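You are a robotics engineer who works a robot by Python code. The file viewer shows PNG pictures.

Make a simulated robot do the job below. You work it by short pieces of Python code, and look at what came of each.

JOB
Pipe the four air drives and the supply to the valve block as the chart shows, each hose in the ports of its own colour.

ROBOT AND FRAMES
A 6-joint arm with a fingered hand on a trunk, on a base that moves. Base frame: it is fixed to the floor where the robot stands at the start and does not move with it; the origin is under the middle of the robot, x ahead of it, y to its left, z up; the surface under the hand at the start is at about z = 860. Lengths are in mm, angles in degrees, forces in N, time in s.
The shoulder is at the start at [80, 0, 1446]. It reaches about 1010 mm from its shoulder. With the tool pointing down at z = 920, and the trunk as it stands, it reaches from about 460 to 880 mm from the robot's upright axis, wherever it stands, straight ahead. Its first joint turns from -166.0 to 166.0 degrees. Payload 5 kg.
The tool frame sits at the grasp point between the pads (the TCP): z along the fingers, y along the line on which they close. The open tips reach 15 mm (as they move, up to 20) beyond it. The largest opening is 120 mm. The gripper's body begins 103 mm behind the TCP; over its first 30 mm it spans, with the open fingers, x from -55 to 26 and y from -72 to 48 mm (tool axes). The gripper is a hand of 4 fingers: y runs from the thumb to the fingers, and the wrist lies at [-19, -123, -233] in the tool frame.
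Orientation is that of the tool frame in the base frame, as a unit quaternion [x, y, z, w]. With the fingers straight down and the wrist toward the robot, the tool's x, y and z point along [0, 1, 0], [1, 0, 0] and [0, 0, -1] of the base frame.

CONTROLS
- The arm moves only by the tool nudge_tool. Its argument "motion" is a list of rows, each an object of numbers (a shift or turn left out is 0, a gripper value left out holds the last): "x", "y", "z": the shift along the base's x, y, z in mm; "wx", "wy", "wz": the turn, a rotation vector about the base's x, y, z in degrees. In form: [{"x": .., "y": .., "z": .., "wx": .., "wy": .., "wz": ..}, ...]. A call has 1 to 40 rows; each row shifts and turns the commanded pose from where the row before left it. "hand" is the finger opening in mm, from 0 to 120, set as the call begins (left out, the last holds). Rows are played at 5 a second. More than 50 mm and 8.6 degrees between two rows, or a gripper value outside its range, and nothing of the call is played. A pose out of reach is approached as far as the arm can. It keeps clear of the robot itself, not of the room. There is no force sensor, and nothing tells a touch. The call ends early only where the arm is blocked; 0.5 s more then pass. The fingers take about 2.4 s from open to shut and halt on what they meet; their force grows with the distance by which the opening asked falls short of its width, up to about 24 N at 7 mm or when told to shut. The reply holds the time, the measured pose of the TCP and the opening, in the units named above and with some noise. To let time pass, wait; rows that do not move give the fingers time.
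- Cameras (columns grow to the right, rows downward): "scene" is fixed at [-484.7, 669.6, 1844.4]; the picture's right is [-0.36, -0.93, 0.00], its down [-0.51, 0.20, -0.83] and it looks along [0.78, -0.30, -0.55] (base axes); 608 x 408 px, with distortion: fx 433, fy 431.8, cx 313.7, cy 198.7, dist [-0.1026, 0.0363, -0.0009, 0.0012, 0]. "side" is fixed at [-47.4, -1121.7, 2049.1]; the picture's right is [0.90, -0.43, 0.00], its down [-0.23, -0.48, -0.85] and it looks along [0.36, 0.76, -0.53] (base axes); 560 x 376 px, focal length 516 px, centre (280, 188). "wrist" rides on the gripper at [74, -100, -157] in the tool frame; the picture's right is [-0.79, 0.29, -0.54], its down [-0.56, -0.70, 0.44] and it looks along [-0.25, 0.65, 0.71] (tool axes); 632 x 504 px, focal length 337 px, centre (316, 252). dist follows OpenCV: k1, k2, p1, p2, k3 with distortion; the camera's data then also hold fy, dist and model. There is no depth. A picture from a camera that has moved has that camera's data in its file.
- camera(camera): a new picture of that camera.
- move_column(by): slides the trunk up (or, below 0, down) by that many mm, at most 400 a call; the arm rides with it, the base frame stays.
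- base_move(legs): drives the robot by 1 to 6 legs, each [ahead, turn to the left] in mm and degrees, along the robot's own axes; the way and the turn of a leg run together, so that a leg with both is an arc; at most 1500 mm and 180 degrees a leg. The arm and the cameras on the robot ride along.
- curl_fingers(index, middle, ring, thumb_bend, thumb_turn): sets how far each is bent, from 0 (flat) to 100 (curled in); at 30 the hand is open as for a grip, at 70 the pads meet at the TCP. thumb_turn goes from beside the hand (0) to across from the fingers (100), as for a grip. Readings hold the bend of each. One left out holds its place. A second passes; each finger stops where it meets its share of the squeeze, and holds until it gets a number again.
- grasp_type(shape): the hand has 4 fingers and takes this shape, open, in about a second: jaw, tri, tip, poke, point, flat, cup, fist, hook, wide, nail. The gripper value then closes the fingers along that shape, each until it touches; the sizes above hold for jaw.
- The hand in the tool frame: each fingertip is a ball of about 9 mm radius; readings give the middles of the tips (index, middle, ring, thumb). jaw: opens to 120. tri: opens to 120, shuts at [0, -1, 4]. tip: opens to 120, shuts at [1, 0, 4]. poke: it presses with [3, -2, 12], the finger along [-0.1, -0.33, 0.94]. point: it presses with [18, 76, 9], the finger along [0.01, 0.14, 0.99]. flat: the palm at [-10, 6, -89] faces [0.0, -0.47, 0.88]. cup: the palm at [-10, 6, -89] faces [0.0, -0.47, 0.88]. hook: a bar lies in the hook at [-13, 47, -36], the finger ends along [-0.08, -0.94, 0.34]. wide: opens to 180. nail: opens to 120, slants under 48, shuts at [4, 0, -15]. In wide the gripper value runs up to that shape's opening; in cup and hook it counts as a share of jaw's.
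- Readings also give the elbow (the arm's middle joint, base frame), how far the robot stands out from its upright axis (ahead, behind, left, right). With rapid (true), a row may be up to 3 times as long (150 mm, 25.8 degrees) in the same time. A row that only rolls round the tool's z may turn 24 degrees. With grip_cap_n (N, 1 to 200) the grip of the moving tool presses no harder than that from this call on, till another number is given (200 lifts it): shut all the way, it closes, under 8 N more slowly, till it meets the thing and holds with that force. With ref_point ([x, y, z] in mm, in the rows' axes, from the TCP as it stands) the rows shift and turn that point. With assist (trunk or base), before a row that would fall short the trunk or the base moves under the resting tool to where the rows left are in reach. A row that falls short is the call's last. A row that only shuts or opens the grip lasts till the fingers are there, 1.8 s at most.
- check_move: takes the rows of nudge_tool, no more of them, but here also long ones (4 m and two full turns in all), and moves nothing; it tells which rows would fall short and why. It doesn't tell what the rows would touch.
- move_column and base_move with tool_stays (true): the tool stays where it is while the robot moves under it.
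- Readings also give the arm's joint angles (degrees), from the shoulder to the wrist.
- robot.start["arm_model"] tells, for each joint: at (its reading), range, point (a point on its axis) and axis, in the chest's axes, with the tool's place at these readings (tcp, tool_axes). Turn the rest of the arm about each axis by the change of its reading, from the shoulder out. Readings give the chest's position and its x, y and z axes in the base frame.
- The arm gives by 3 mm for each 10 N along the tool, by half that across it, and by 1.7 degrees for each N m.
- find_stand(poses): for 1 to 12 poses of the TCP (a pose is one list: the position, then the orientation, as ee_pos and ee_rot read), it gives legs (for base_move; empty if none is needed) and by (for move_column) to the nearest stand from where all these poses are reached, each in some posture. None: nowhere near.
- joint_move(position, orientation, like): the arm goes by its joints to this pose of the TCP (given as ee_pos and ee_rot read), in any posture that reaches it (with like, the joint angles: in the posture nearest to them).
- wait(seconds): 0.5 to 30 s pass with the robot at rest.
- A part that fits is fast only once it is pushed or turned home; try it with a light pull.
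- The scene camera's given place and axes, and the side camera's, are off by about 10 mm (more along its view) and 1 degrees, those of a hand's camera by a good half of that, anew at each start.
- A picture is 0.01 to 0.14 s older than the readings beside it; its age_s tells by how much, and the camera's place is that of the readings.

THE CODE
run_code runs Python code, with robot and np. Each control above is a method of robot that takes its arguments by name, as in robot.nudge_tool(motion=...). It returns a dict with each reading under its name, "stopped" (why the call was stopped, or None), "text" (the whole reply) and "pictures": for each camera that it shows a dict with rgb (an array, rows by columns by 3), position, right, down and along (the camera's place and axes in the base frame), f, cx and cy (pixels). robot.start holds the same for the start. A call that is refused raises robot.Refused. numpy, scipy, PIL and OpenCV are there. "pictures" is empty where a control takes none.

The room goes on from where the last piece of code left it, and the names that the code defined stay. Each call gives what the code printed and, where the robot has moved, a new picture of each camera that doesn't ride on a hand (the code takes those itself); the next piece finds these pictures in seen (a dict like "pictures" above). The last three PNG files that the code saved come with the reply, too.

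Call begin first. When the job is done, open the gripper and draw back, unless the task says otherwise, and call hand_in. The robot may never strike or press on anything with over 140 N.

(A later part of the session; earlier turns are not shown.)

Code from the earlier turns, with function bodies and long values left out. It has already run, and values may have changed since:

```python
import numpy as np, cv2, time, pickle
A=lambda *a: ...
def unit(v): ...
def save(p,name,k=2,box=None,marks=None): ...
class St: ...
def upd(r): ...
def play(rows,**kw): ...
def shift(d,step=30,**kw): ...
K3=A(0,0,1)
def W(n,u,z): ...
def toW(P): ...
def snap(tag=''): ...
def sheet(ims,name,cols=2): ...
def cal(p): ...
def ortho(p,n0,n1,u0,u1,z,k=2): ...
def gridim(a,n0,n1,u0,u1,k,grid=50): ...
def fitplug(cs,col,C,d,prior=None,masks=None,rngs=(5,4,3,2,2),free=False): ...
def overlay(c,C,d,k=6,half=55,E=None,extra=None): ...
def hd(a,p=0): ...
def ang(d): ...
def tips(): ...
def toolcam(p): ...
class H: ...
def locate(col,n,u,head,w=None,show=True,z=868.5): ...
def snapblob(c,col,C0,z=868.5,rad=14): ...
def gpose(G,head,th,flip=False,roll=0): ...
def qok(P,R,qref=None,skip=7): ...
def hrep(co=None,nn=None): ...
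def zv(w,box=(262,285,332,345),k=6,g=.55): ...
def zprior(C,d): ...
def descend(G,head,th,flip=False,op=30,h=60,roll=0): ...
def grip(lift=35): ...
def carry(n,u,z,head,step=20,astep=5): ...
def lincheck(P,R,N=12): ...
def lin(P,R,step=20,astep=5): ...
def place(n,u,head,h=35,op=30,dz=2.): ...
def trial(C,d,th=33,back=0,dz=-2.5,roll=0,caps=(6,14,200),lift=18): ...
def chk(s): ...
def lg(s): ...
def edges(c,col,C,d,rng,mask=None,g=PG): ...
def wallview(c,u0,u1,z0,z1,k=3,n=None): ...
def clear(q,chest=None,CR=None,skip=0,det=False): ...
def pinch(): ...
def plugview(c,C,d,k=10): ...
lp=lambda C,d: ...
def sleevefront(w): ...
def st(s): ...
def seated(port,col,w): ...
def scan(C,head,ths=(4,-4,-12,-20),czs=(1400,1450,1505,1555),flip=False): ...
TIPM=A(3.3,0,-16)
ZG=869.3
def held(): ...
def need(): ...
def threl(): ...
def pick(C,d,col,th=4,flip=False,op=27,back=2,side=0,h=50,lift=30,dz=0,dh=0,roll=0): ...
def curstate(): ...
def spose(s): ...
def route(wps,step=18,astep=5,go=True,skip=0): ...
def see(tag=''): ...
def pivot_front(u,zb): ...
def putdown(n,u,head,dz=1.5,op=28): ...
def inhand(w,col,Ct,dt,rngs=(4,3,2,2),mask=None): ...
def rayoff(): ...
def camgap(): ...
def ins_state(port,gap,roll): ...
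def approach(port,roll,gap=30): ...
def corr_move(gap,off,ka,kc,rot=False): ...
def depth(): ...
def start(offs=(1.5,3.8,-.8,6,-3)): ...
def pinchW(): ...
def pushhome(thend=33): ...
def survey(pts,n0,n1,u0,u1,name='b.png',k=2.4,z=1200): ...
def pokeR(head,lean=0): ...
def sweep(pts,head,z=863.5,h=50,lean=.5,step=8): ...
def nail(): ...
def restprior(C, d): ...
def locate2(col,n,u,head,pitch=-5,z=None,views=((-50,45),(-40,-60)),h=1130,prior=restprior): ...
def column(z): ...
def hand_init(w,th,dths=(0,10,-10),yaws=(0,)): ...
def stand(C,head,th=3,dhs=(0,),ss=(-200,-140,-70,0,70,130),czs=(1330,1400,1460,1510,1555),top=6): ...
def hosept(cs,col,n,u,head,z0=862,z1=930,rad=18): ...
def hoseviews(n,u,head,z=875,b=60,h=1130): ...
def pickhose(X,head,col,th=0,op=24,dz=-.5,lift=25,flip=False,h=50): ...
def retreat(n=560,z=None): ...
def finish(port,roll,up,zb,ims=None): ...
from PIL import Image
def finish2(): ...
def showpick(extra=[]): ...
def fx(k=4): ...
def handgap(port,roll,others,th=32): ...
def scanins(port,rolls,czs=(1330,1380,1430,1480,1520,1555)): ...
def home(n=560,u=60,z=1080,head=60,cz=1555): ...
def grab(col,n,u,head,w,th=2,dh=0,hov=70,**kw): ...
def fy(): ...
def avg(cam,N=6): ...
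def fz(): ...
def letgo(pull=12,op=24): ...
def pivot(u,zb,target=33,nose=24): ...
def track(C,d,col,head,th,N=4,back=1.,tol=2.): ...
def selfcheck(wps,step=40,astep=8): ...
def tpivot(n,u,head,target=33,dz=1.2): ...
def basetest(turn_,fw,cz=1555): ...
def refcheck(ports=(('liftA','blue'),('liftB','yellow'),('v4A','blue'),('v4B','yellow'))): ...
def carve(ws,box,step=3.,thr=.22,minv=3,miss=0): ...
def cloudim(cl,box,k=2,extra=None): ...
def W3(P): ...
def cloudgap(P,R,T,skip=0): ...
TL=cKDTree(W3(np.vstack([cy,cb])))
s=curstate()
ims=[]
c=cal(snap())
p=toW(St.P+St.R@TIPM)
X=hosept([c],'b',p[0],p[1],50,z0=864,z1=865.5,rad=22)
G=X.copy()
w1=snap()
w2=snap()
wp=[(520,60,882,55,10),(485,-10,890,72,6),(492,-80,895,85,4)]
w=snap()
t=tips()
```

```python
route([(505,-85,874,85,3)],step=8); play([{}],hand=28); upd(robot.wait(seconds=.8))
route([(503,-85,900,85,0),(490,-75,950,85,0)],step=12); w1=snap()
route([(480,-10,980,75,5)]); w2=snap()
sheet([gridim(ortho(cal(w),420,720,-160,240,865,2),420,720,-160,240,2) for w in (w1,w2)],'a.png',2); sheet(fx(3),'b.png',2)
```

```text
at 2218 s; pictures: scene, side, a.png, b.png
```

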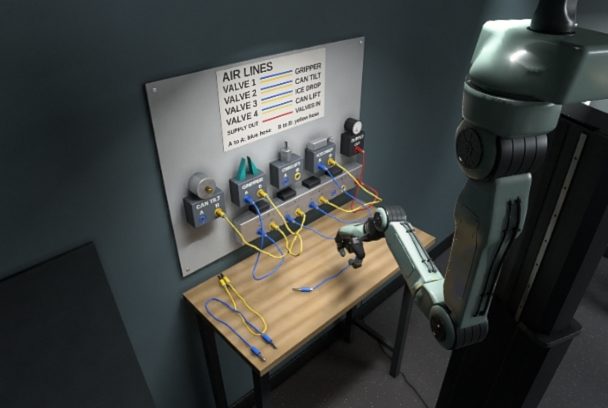

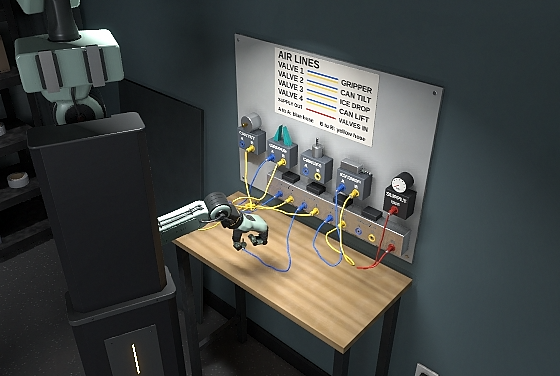

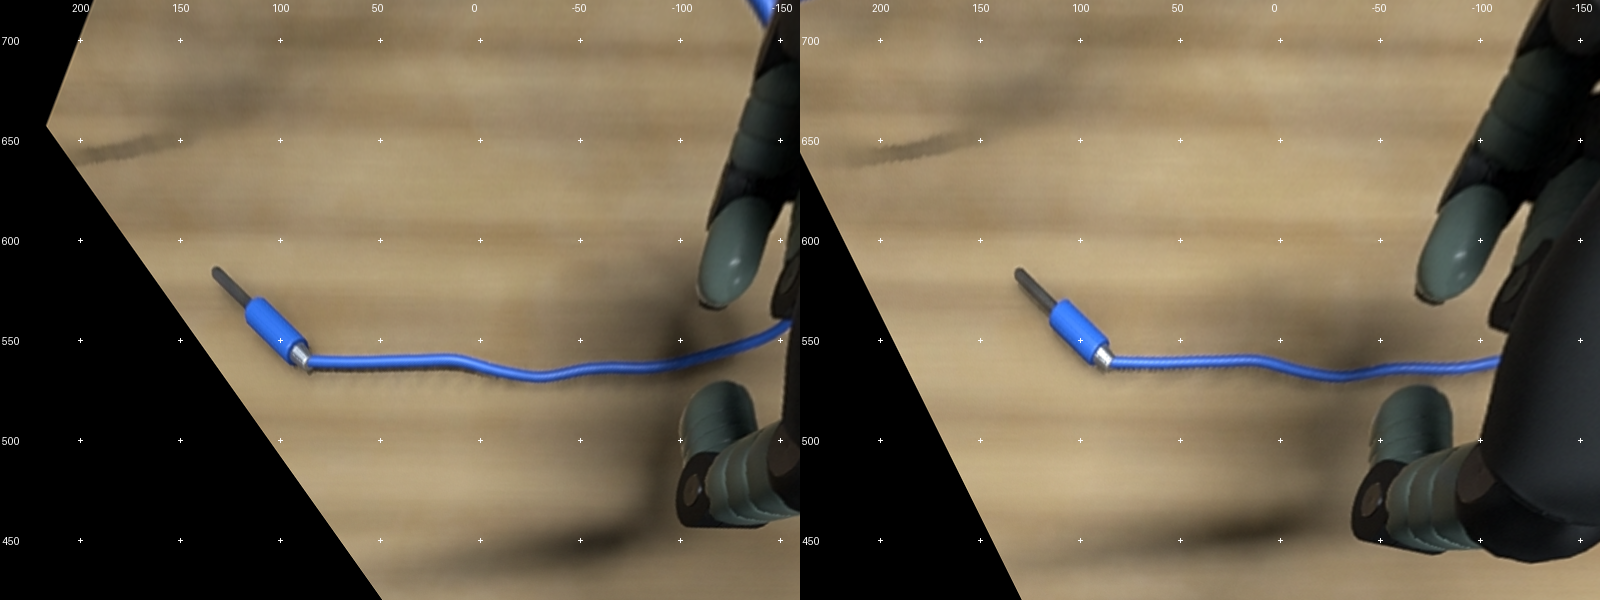

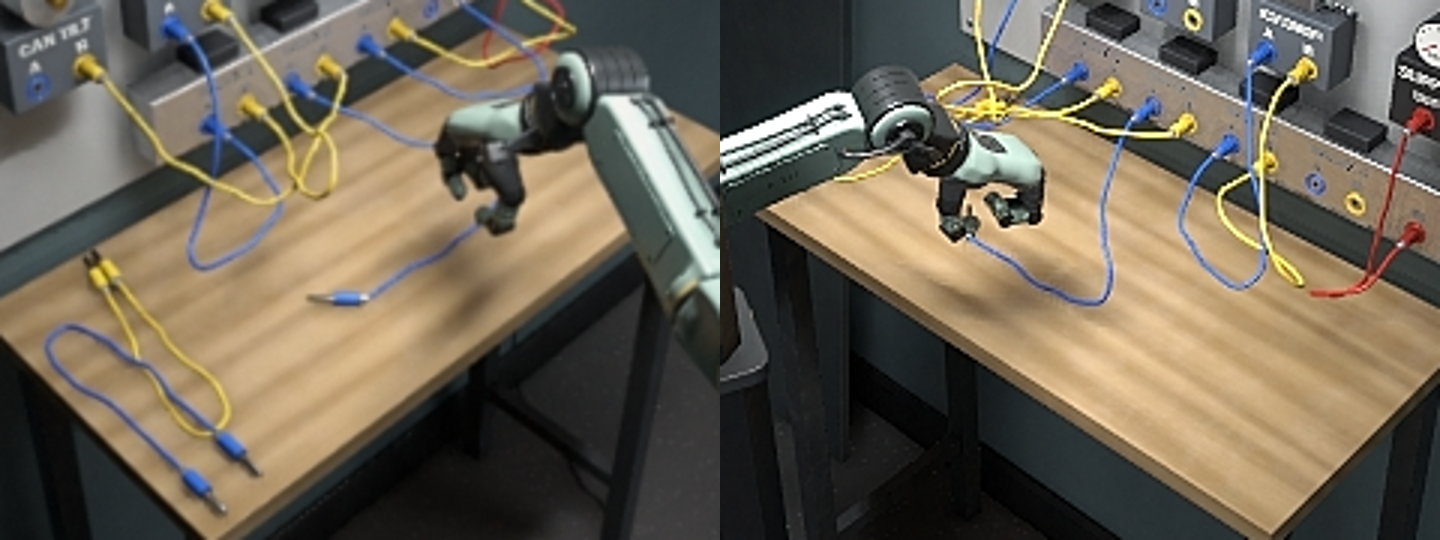

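```python
C0,d0=locate('b',553,102,45,w=w2); i0=locate.im[1]
route([(505,50,930,48,8),(535,85,915,45,8)]); w3=snap()
C,d=fitplug([cal(w1),cal(w2),cal(w3)],'b',C0,d0,prior=restprior,rngs=(6,4,3,2,2)); print(toW(C),ang(d),'cost %.2f'%fitplug.cost,fitplug.n)
print([cloudgap(*gpose(C+K3*h,ang(d)[0],5),TL) for h in (0,15,30)])
sheet([i0,overlay(cal(w3),C,d,3.3,50),overlay(cal(w1),C,d,5,40)],'a.png',3)
```

```text
plug [551.98 100.44 868.25] [45.14 -0.51] cost 0.27 [86]
[551.44 100.15 869.01] [45.18 -0.83] cost 0.27 [84, 86, 86]
[(24, 10), (16, 10), (10, 10)]
at 2220 s; pictures: scene, side, a.png
```

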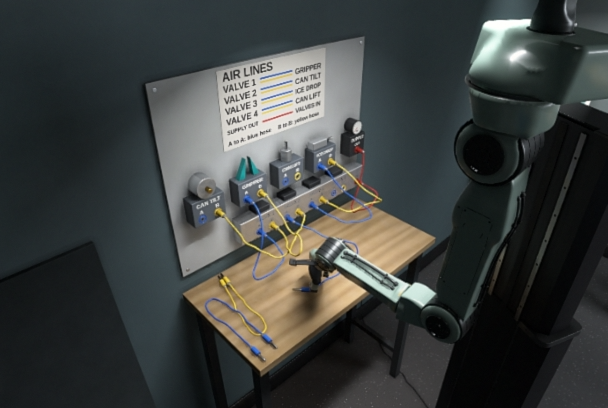

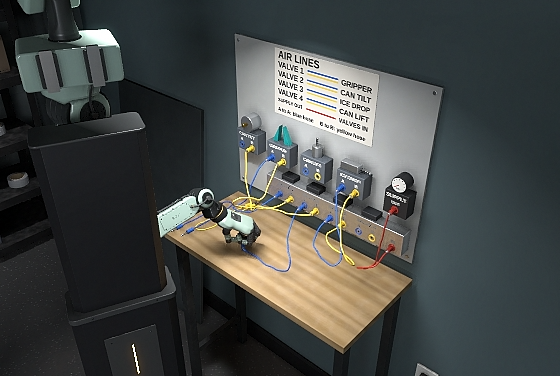

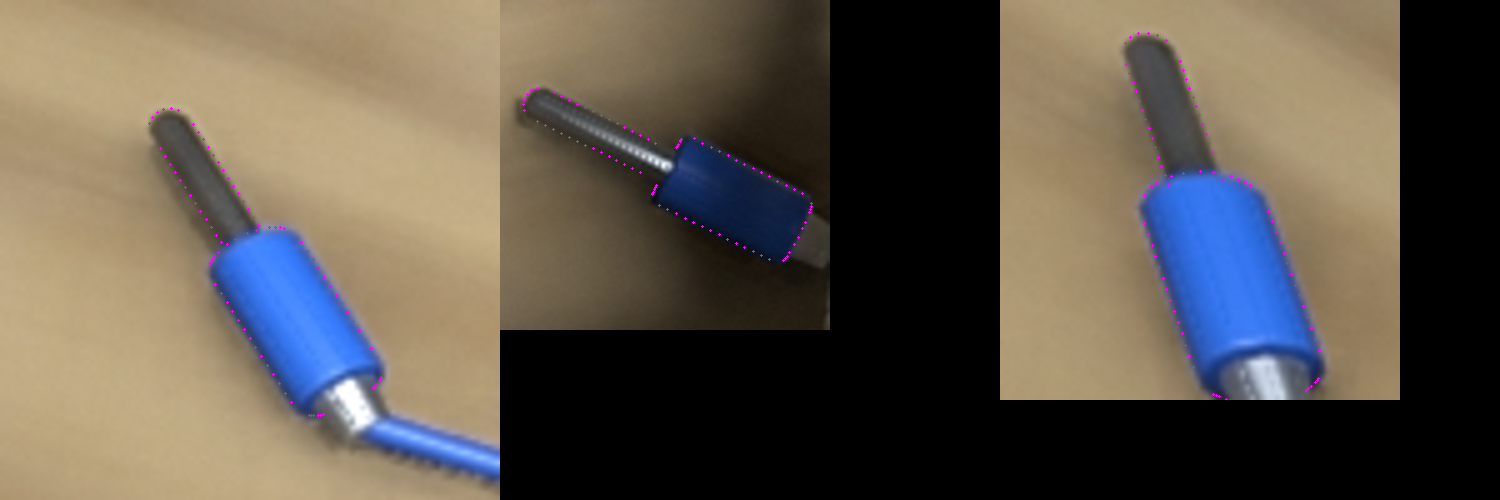

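```python
CW=[(548,98,893,45,4),(515,110,905,42,15),(500,200,920,30,25),(515,290,950,18,30),(590,330,1010,8,32),(680,320,1080,0,30),(704,318,1092,0,28),(738,318,1092,0,28),(738,318,1099,0,59),(690,312,1105,0,55),(690,309,1135,0,36)]
for k in range(1,len(CW)+1): print(CW[k-1],route(CW[:k],go=False)[0],cloudgap(*spose(A(*CW[k-1],0)),TL))
print(selfcheck(CW[:7])[:100])
scanins('tiltA',[-12,-8],czs=(1520,1555))
```

```text
(548, 98, 893, 45, 4) 26.0 (14, 10)
(515, 110, 905, 42, 15) 26.0 (48, 9)
(500, 200, 920, 30, 25) 26.0 (50, 3)
(515, 290, 950, 18, 30) 26.0 (93, 1)
(590, 330, 1010, 8, 32) 22.0 (30, 0)
(680, 320, 1080, 0, 30) 17.3 (35, 5)
(704, 318, 1092, 0, 28) 17.3 (21, 3)
(738, 318, 1092, 0, 28) 17.3 (-1, 3)
(738, 318, 1099, 0, 59) 17.3 (9, 3)
(690, 312, 1105, 0, 55) 17.3 (31, 1)
(690, 309, 1135, 0, 36) 16.5 (28, 1)
every row is in reach
fingertips at the last pose, as now bent (base frame): [[530.0, 551.0, 1090.0]
tiltA -12 {1520: 7, 1555: 10}
tiltA -8 {1520: 6, 1555: 9}
at 2220 s; pictures: scene, side
```

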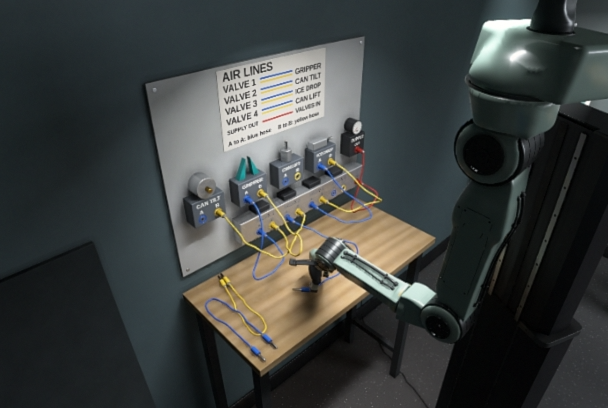

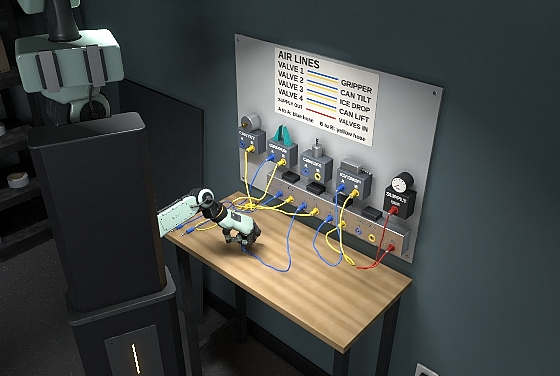

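```python
try: pick(C,d,'b',th=4,back=2.5,op=26,lift=22,h=30)
finally: showpick()
print(curstate())
```

```text
at [-0.83 -0.26  1.29]
in hand: th -1.5 yawoff -4.0 ahead 2.7 low 2.2 cost 0.23 [62]
[548.46  97.63 891.89  44.89   3.94   0.14]
at 2230 s; pictures: scene, side, a.png
```

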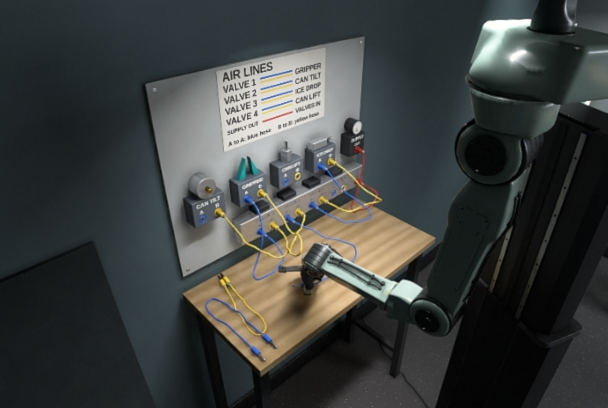

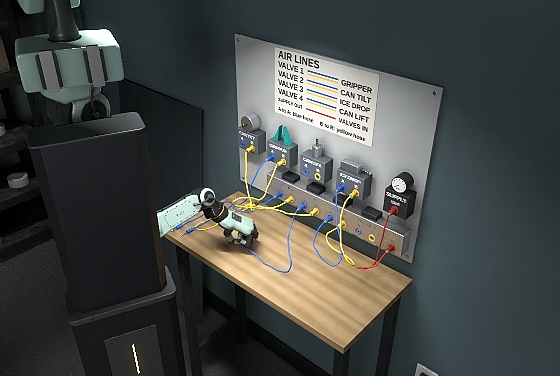

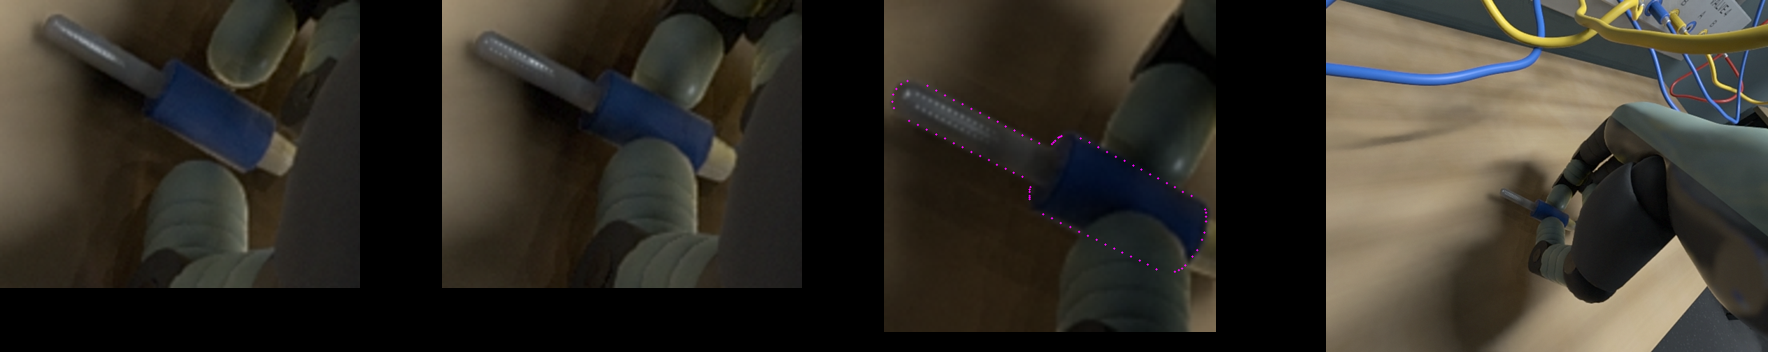

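```python
route([(515,110,905,42,15),(500,200,920,30,25),(515,280,950,18,30),(590,320,1010,8,32)],step=20); i0=see('mid')
route([(680,322,1080,0,30)],step=16); i1=see('pre')
sheet([i0,i1]+fx(2.3),'a.png',4)
```

```text
mid in hand: th 7.4 yawoff 0.8 ahead 2.4 low 1.1 cost 0.27 [60]
pre in hand: th 13.7 yawoff 4.4 ahead 3.3 low -0.2 cost 0.57 [62]
at 2238 s; pictures: scene, side
```

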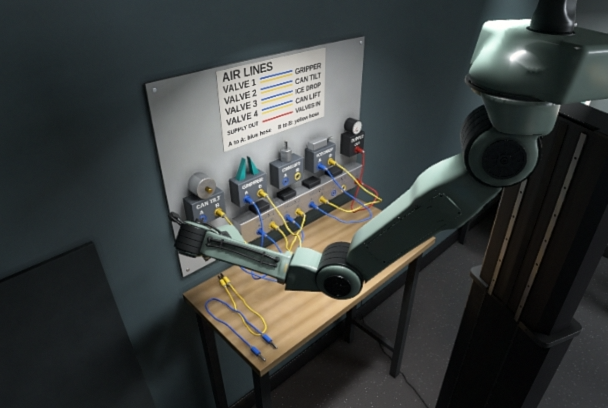

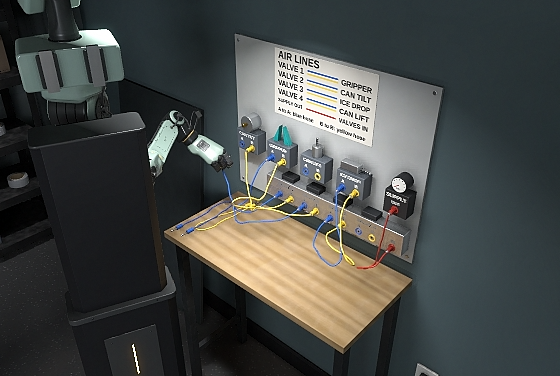

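```python
w=snap(); hand_init(w,2); sheet([i0,i1,overlay(toolcam(w),H.C,H.d,4,52),save(w,None,.8)],'a.png',4)
```

```text
in hand: th 13.6 yawoff 4.3 ahead 3.4 low -0.3 cost 0.57 [62]
at 2238 s; pictures: scene, side
```

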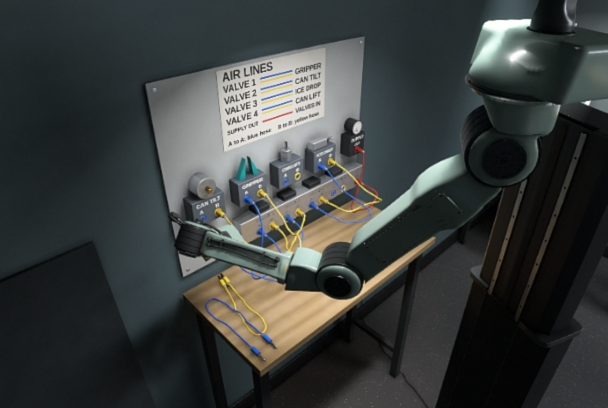

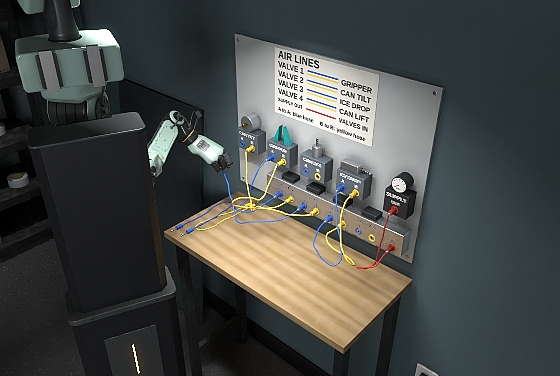

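```python
_sheet=sheet
def sheet(ims,name,cols):
    _sheet(ims,name,cols); im=Image.open(name)
    if max(im.size)>1960: k=1960/max(im.size); im.resize((int(im.width*k),int(im.height*k)),Image.LANCZOS).save(name)
sheet([i0,i1,save(w,None,.8)],'a.png',3)
```

```text
at 2238 s; pictures: a.png
```

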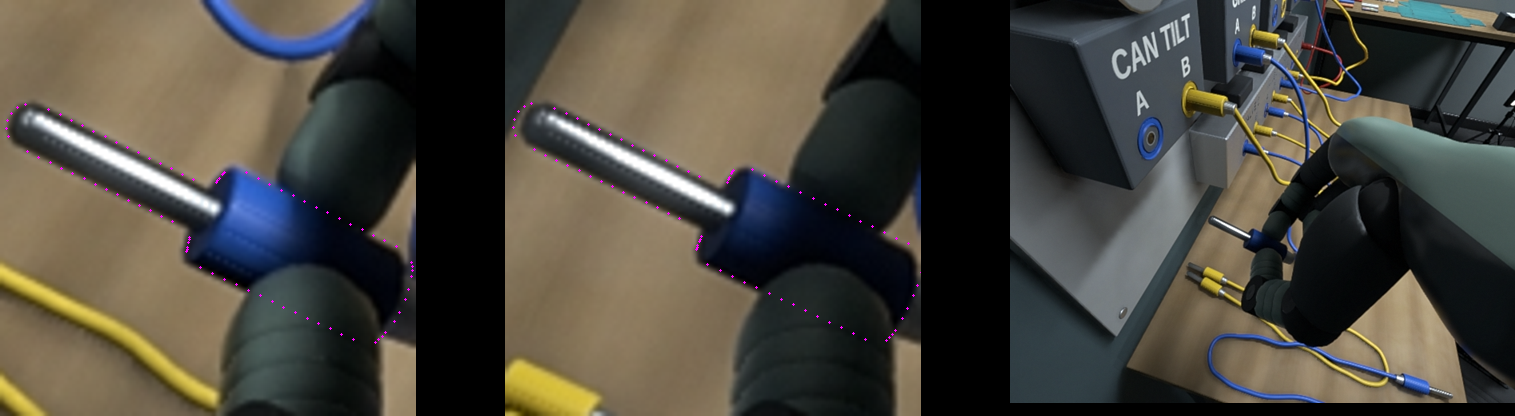

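```python
H.d=unit(A(1,0,0.02)); print(threl())
im=pivot(322,1115.2,target=36); print(curstate())
route([(690,314,1105,0,55),(690,309,1135,0,36)],step=12); im0=see('pre')
sheet([zv(pivot.w,(180,220,400,400),2.3,.7),im,im0],'a.png',3)
```

```text
1.1457628381751033
in hand: th 31.1 yawoff 1.1 ahead 2.6 low 3.0 cost 0.16 [69]
[ 702.52  321.97 1090.32    0.05   60.17    0.1 ]
pre in hand: th 29.5 yawoff 0.2 ahead 2.7 low 4.1 cost 0.26 [65]
at 2247 s; pictures: scene, side, a.png
```

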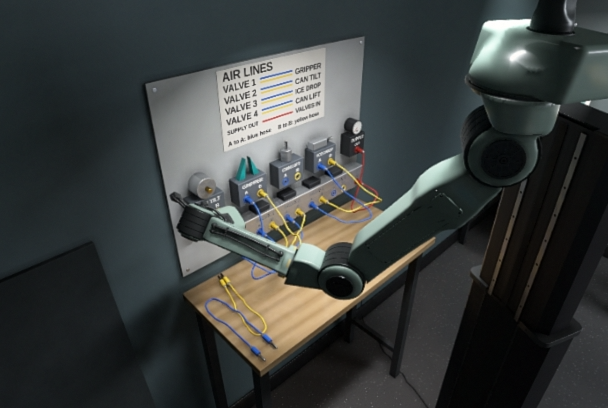

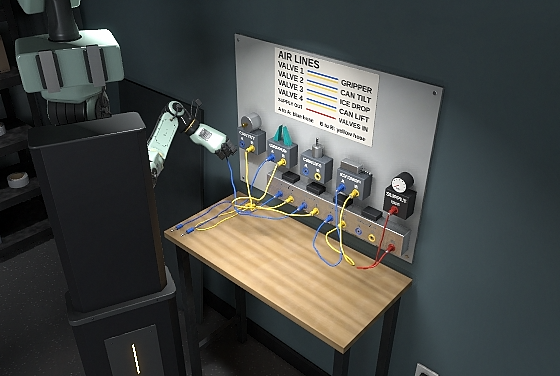

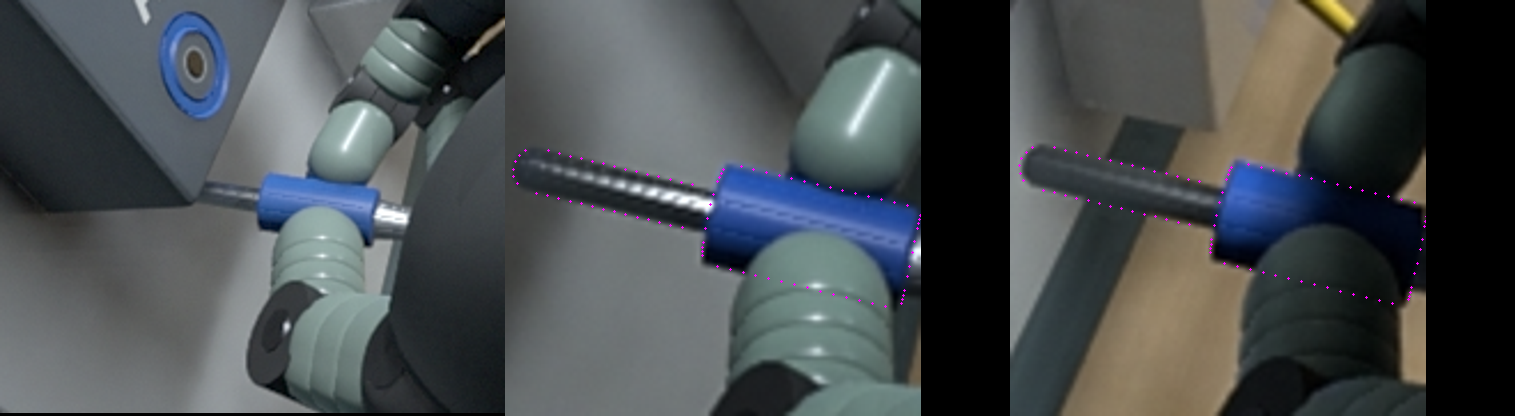

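```python
def finish3(offs=(1.5,3.8)):
    ims=[]; ok=False
    try:
        ok=start(offs); ims+=start.im[-4:]; need()
        if ok: pushhome(); letgo(); ims+=pushhome.im[1:]+letgo.im[1:]
        else: print('NOT STARTED')
    finally: sheet([i.resize((i.width*3//4,i.height*3//4)) for i in (ims or start.im)],'a.png',4)
    return ok
im=approach('tiltA',-10); print(curstate(),St.q.round())
finish3((1.5,)); print(curstate(),St.q.round())
```

```text
front in hand: th 29.5 yawoff 1.0 ahead 2.6 low 4.4 cost 0.26 [68]
[ 704.99  308.5  1140.1    -2.47   29.01   -9.49] [  34.   40.    0.   62.  -56. -102.  122.]
off 1.5 th 29.3 e [-3.09 -0.53 -0.57] along 0.8 clear 45 depth 4.9 pushed 0.4 turned 1.8
a [-27.33  -0.92   4.57] clr 28; 5 [-22.44   0.6    4.46] clr 25; 5 [-18.63   0.6    4.96] clr 22; 4.5 [-13.45  -0.     4.46] clr 20; last [-13.97   1.12   2.94] clr 20; extra 14.540973843467075
[ 684.76  316.72 1197.35   -1.47   32.94   -9.07] [  31.   37.    0.   75.  -60. -106.  115.]
at 2269 s; pictures: scene, side, a.png
```

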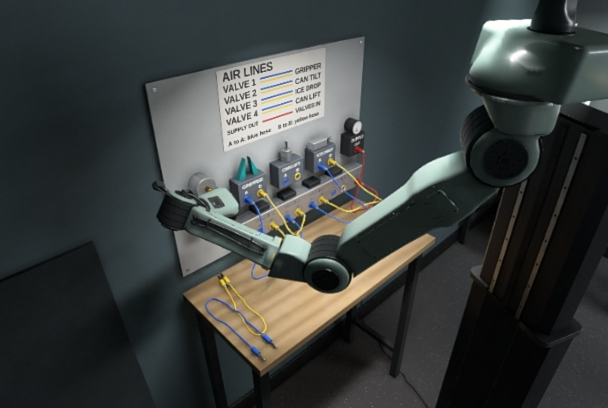

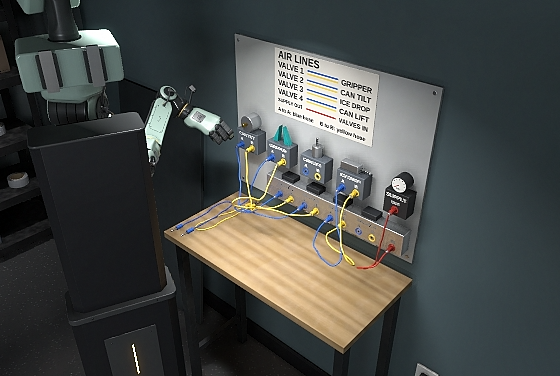

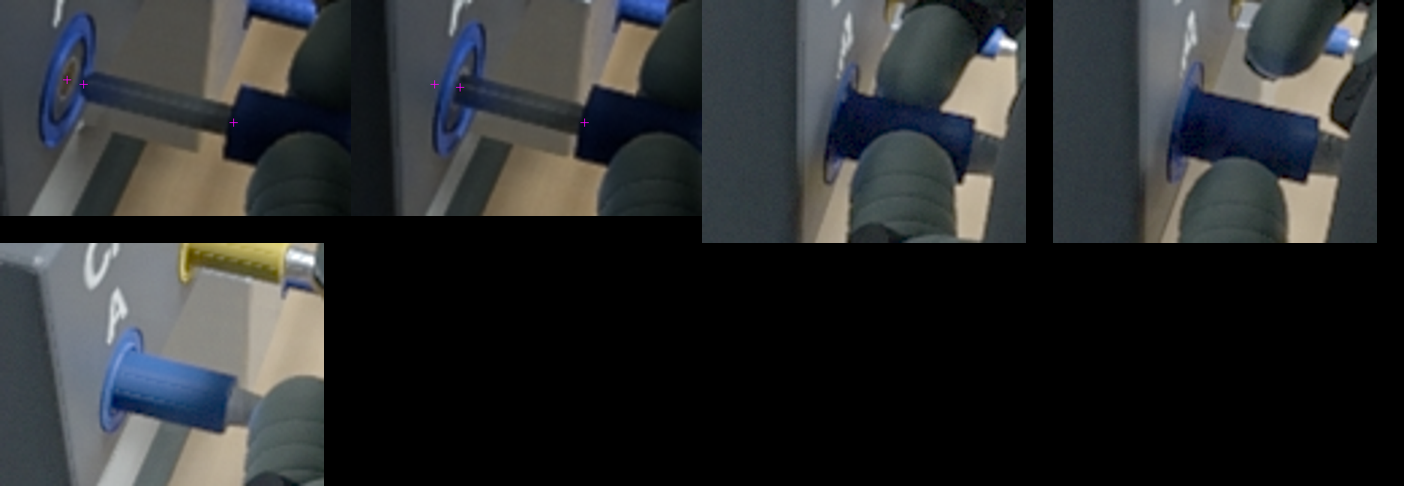

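```python
route([(620,310,1215,10,45,0),(540,300,1180,50,25),(500,300,1100,110,10)]); w1=snap()
wp=[(490,320,1040,170,3)]; print(route(wp,go=False)); route(wp); w2=snap()
sheet([gridim(ortho(cal(w),400,820,150,420,866,2),400,820,150,420,2) for w in (w1,w2)]+[fx(3)[0]],'a.png',3)
```

```text
(np.float64(16.8), array([ 490.,  320., 1040.,  170.,    3.,    0.]), array([ 59.,  11.,   0., 101.,  37., -98., -60.]))
at 2278 s; pictures: scene, side, a.png
```

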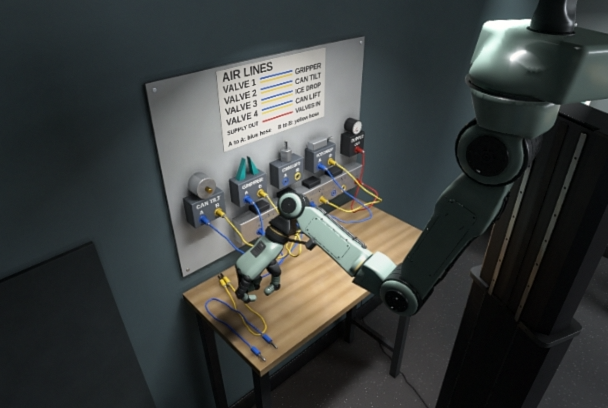

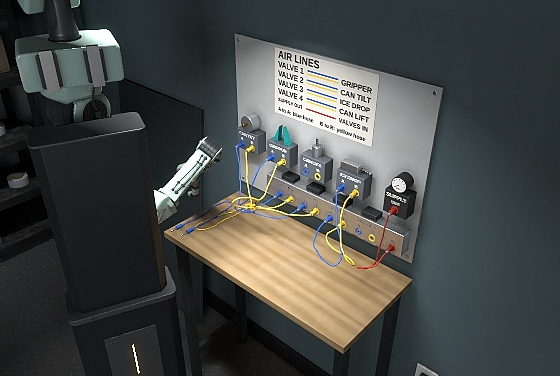

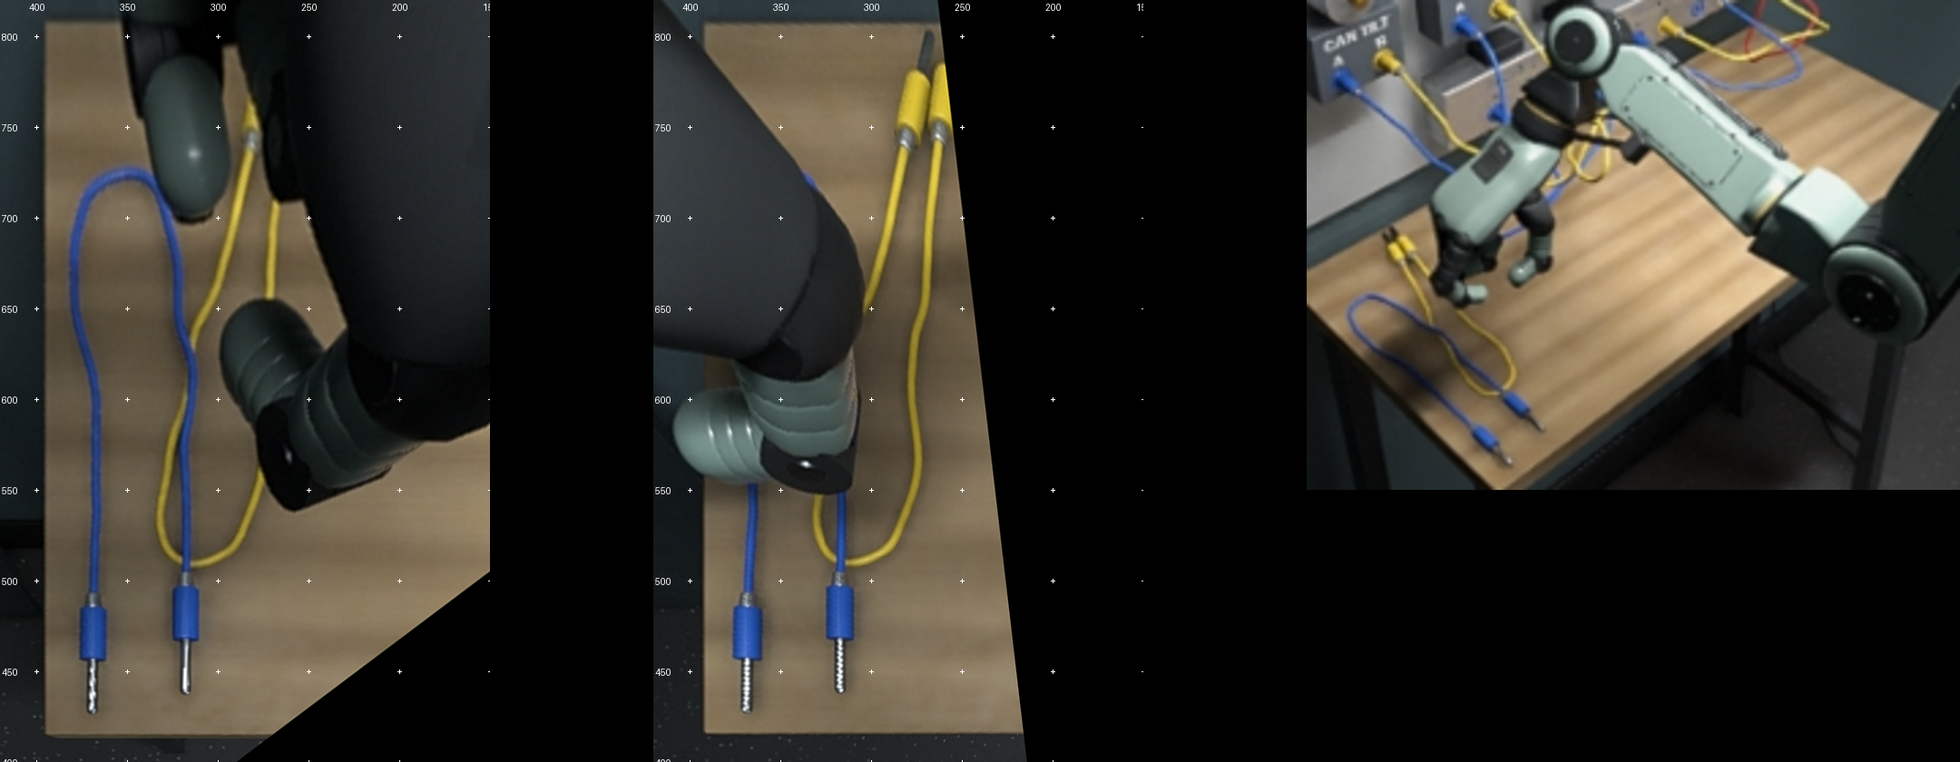

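```python
CW=[(482,318,895,168,2),(482,305,1040,165,5),(485,240,1070,105,10),(490,120,1090,50,22),(560,-10,1090,15,28),(680,-35,1085,0,28)]
for k in range(1,len(CW)+1): print(CW[k-1],route(CW[:k],go=False),cloudgap(*spose(A(*CW[k-1],0)),TL))
print(selfcheck(CW)[:100]); scanins('liftA',[0],czs=(1555,))
grab('b',482,318,180,w2,dh=-12,op=25)
```

```text
(482, 318, 895, 168, 2) (np.float64(19.1), array([ 489.,  320., 1023.,  170.,    3.,    0.]), array([ 59.,  10.,   0.,  99.,  37., -96., -62.])) (21, 12)
(482, 305, 1040, 165, 5) (np.float64(16.7), array([ 482.,  305., 1040.,  165.,    5.,    0.]), array([ 61.,   9.,   0., 103.,  37., -98., -57.])) (61, 11)
(485, 240, 1070, 105, 10) (np.float64(16.7), array([ 482.,  305., 1040.,  165.,    5.,    0.]), array([ 61.,   9.,   0., 103.,  37., -98., -57.])) (41, 4)
(490, 120, 1090, 50, 22) (np.float64(16.2), array([ 490.,  120., 1090.,   50.,   22.,    0.]), array([ 67., -12.,   0., 131., -10., -77.,  46.])) (40, 1)
(560, -10, 1090, 15, 28) (np.float64(16.2), array([ 490.,  120., 1090.,   50.,   22.,    0.]), array([ 67., -12.,   0., 131., -10., -77.,  46.])) (69, 2)
(680, -35, 1085, 0, 28) (np.float64(16.2), array([ 490.,  120., 1090.,   50.,   22.,    0.]), array([ 67., -12.,   0., 131., -10., -77.,  46.])) (65, 0)
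every row is in reach
fingertips at the last pose, as now bent (base frame): [[647.0, 218.0, 1084.0]
liftA 0 {1555: 22}
plug [481.36 316.35 869.37] [177.81  -7.56] cost 0.15 [86]
[480.69 315.69 872.64] [176.79 -10.64] cost 0.38 [86, 86]
at [-0.14 -1.25  1.15]
in hand: th 7.2 yawoff 3.0 ahead 1.9 low 6.0 cost 0.13 [71]
[481.99 314.2  898.69 164.53   1.73  -0.43]
at 2291 s; pictures: scene, side, a.png
```

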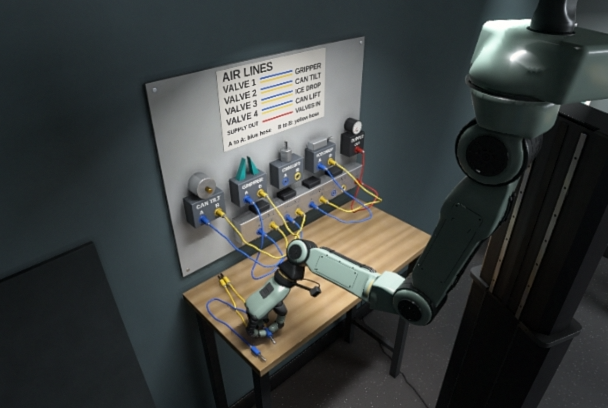

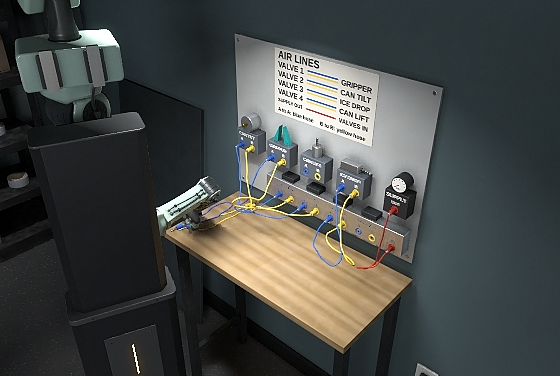

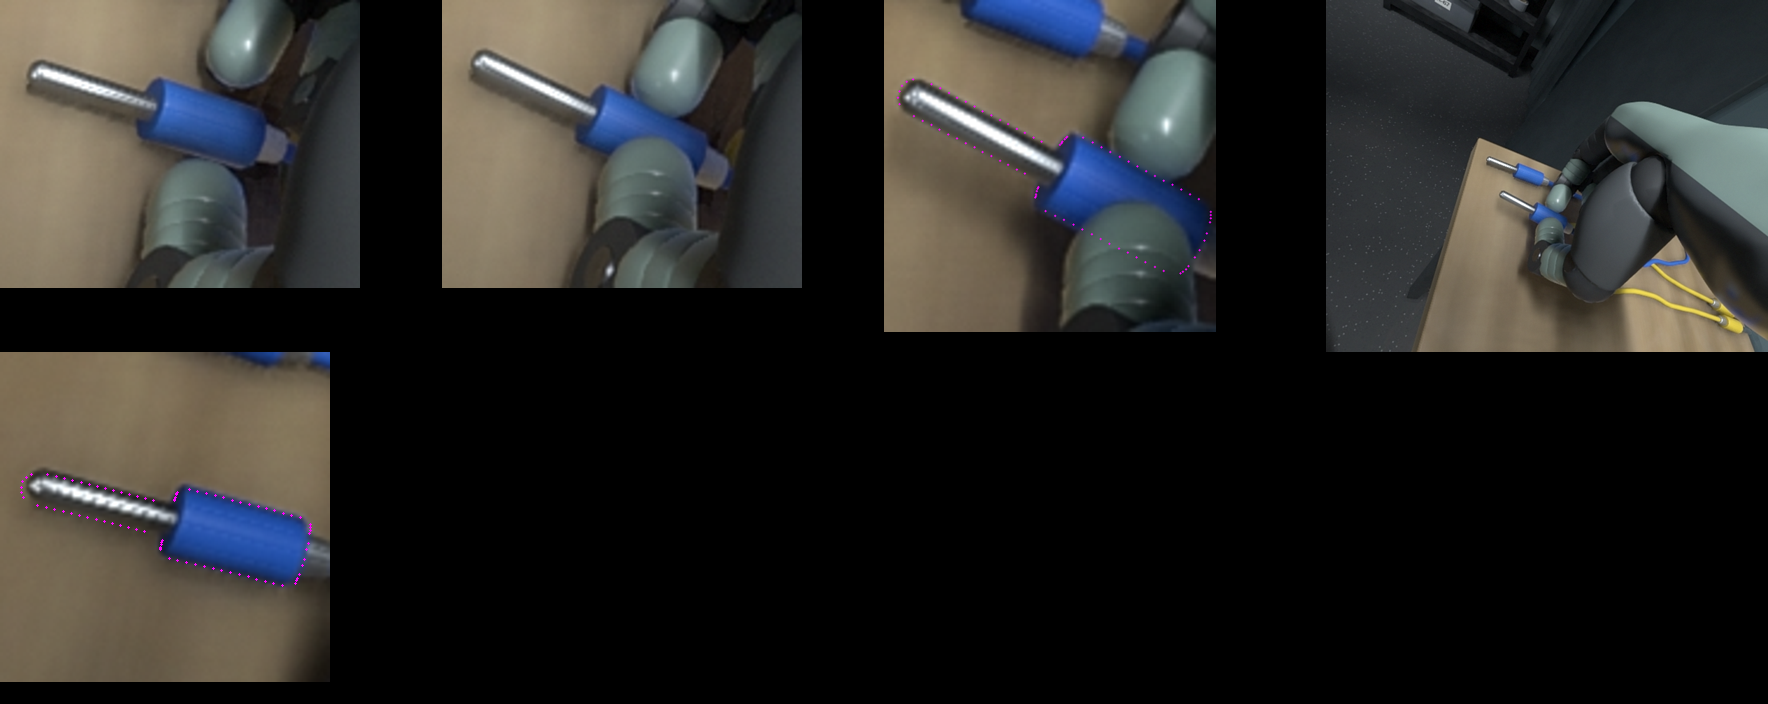

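```python
route([(478,300,890,165,2),(478,300,874.5,165,2)],step=7); play([{}],hand=26,grip_cap_n=200); upd(robot.wait(seconds=.8))
shift([0,0,20],step=8); w3=snap(); shift(W(0,-25,45),step=15); w4=snap()
C0,d0=locate('b',476,300,165,w=w4)
C,d=fitplug([cal(w3),cal(w4)],'b',C0,d0,prior=restprior,rngs=(6,4,3,2,2)); print(toW(C),ang(d),'cost %.2f'%fitplug.cost,fitplug.n)
sheet([overlay(cal(w3),C,d,4,55),overlay(cal(w4),C,d,4,55),save(w4,None,.9)],'a.png',3)
```

```text
plug [476.94 300.48 868.2 ] [177.28  -2.64] cost 0.15 [86]
[476.51 300.14 868.62] [175.52  -6.53] cost 0.33 [65, 86]
at 2298 s; pictures: scene, side, a.png
```

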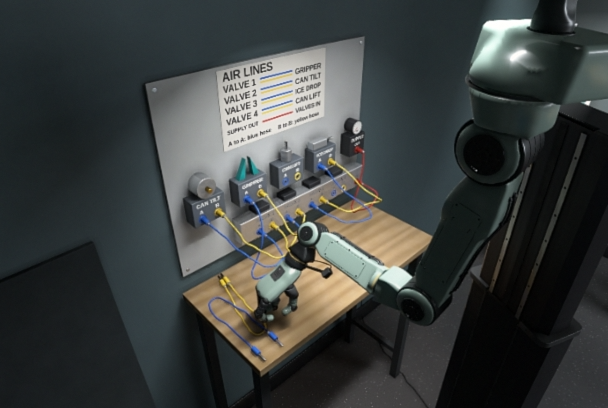

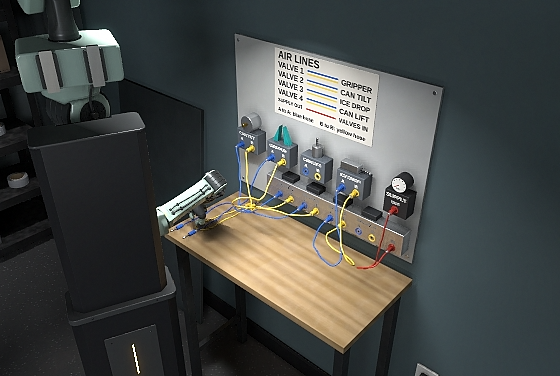

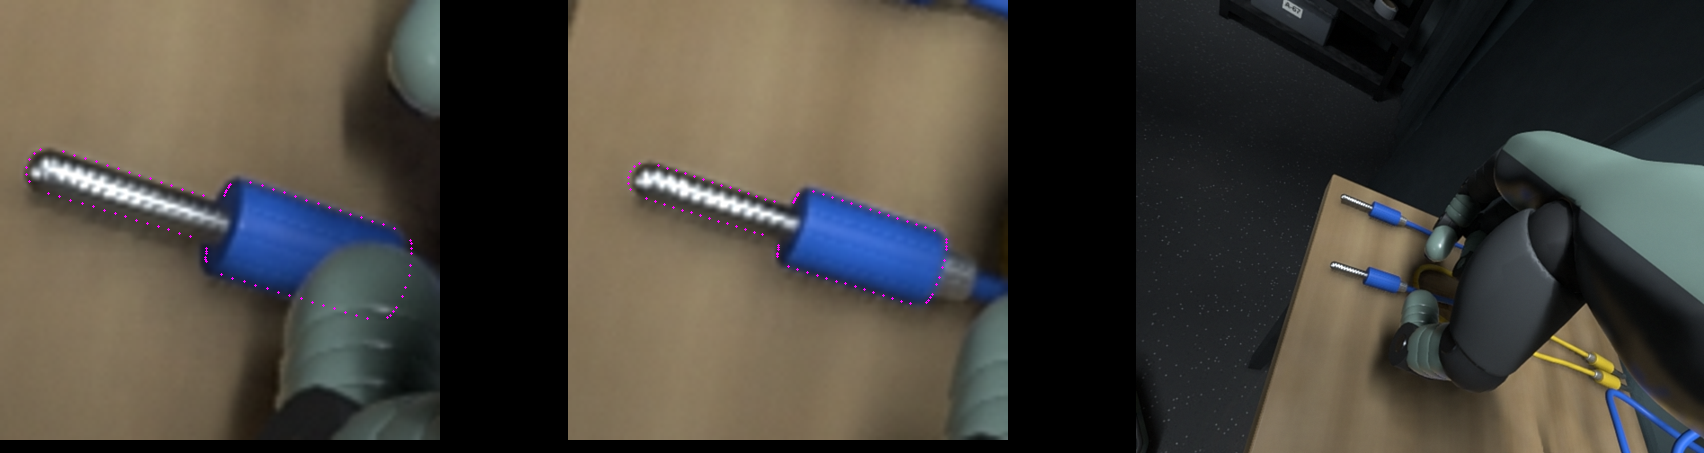

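```python
try: pick(C,d,'b',th=2,back=2.5,op=26,lift=25,h=40,dh=-2)
finally: showpick()
if H.head<-90: H.head%=360
print(curstate())
```

```text
at [-1.16  1.43  1.12]
in hand: th 3.4 yawoff -3.3 ahead 1.9 low 1.4 cost 0.13 [66]
[478.93 300.69 894.11 173.42   2.16   0.17]
at 2308 s; pictures: scene, side, a.png
```

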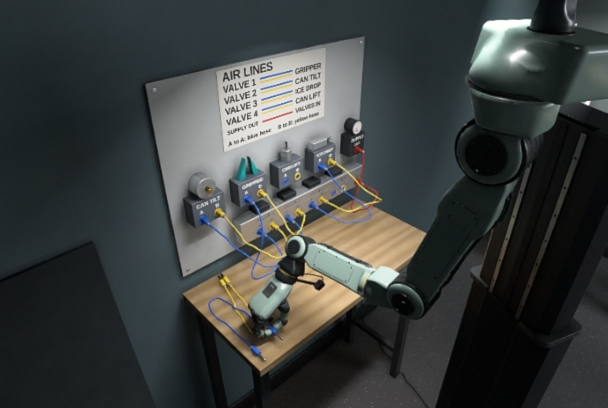

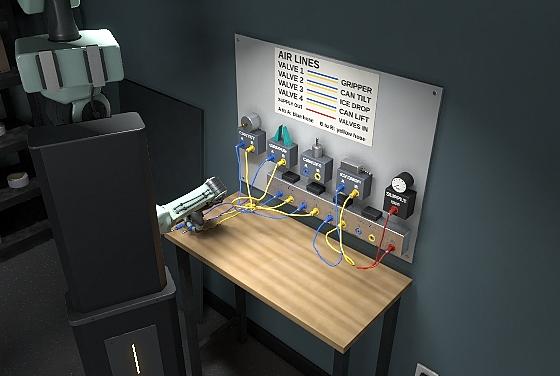

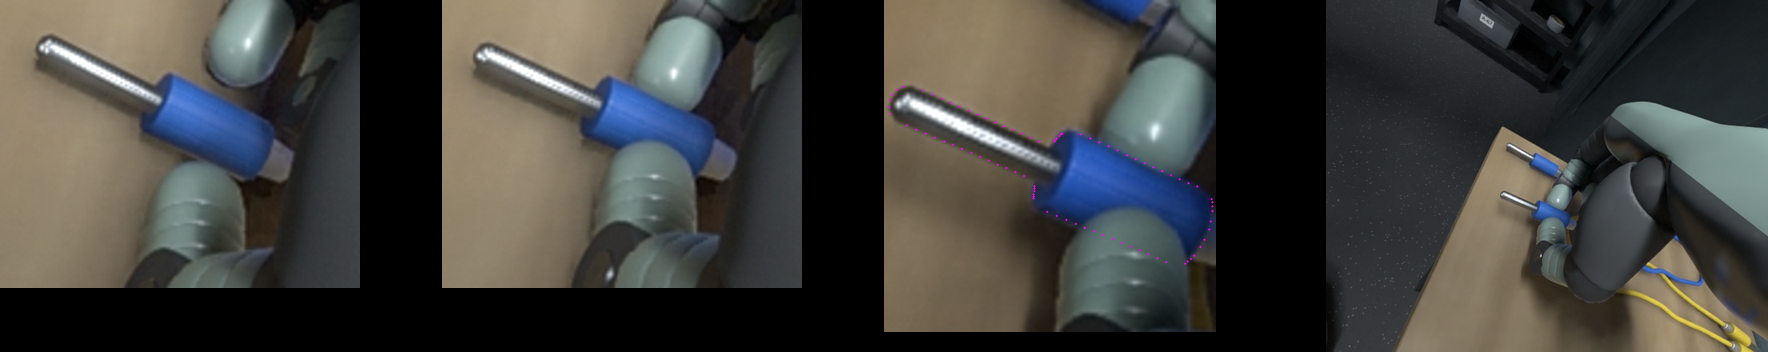

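```python
route([(482,285,1030,165,5),(485,220,1075,105,10),(490,120,1090,50,22)],step=20,astep=7); i0=see('mid')
sheet([i0]+fx(3),'a.png',3)
```

```text
mid in hand: th 7.5 yawoff 3.8 ahead 2.4 low 1.2 cost 0.71 [63]
at 2314 s; pictures: scene, side, a.png
```

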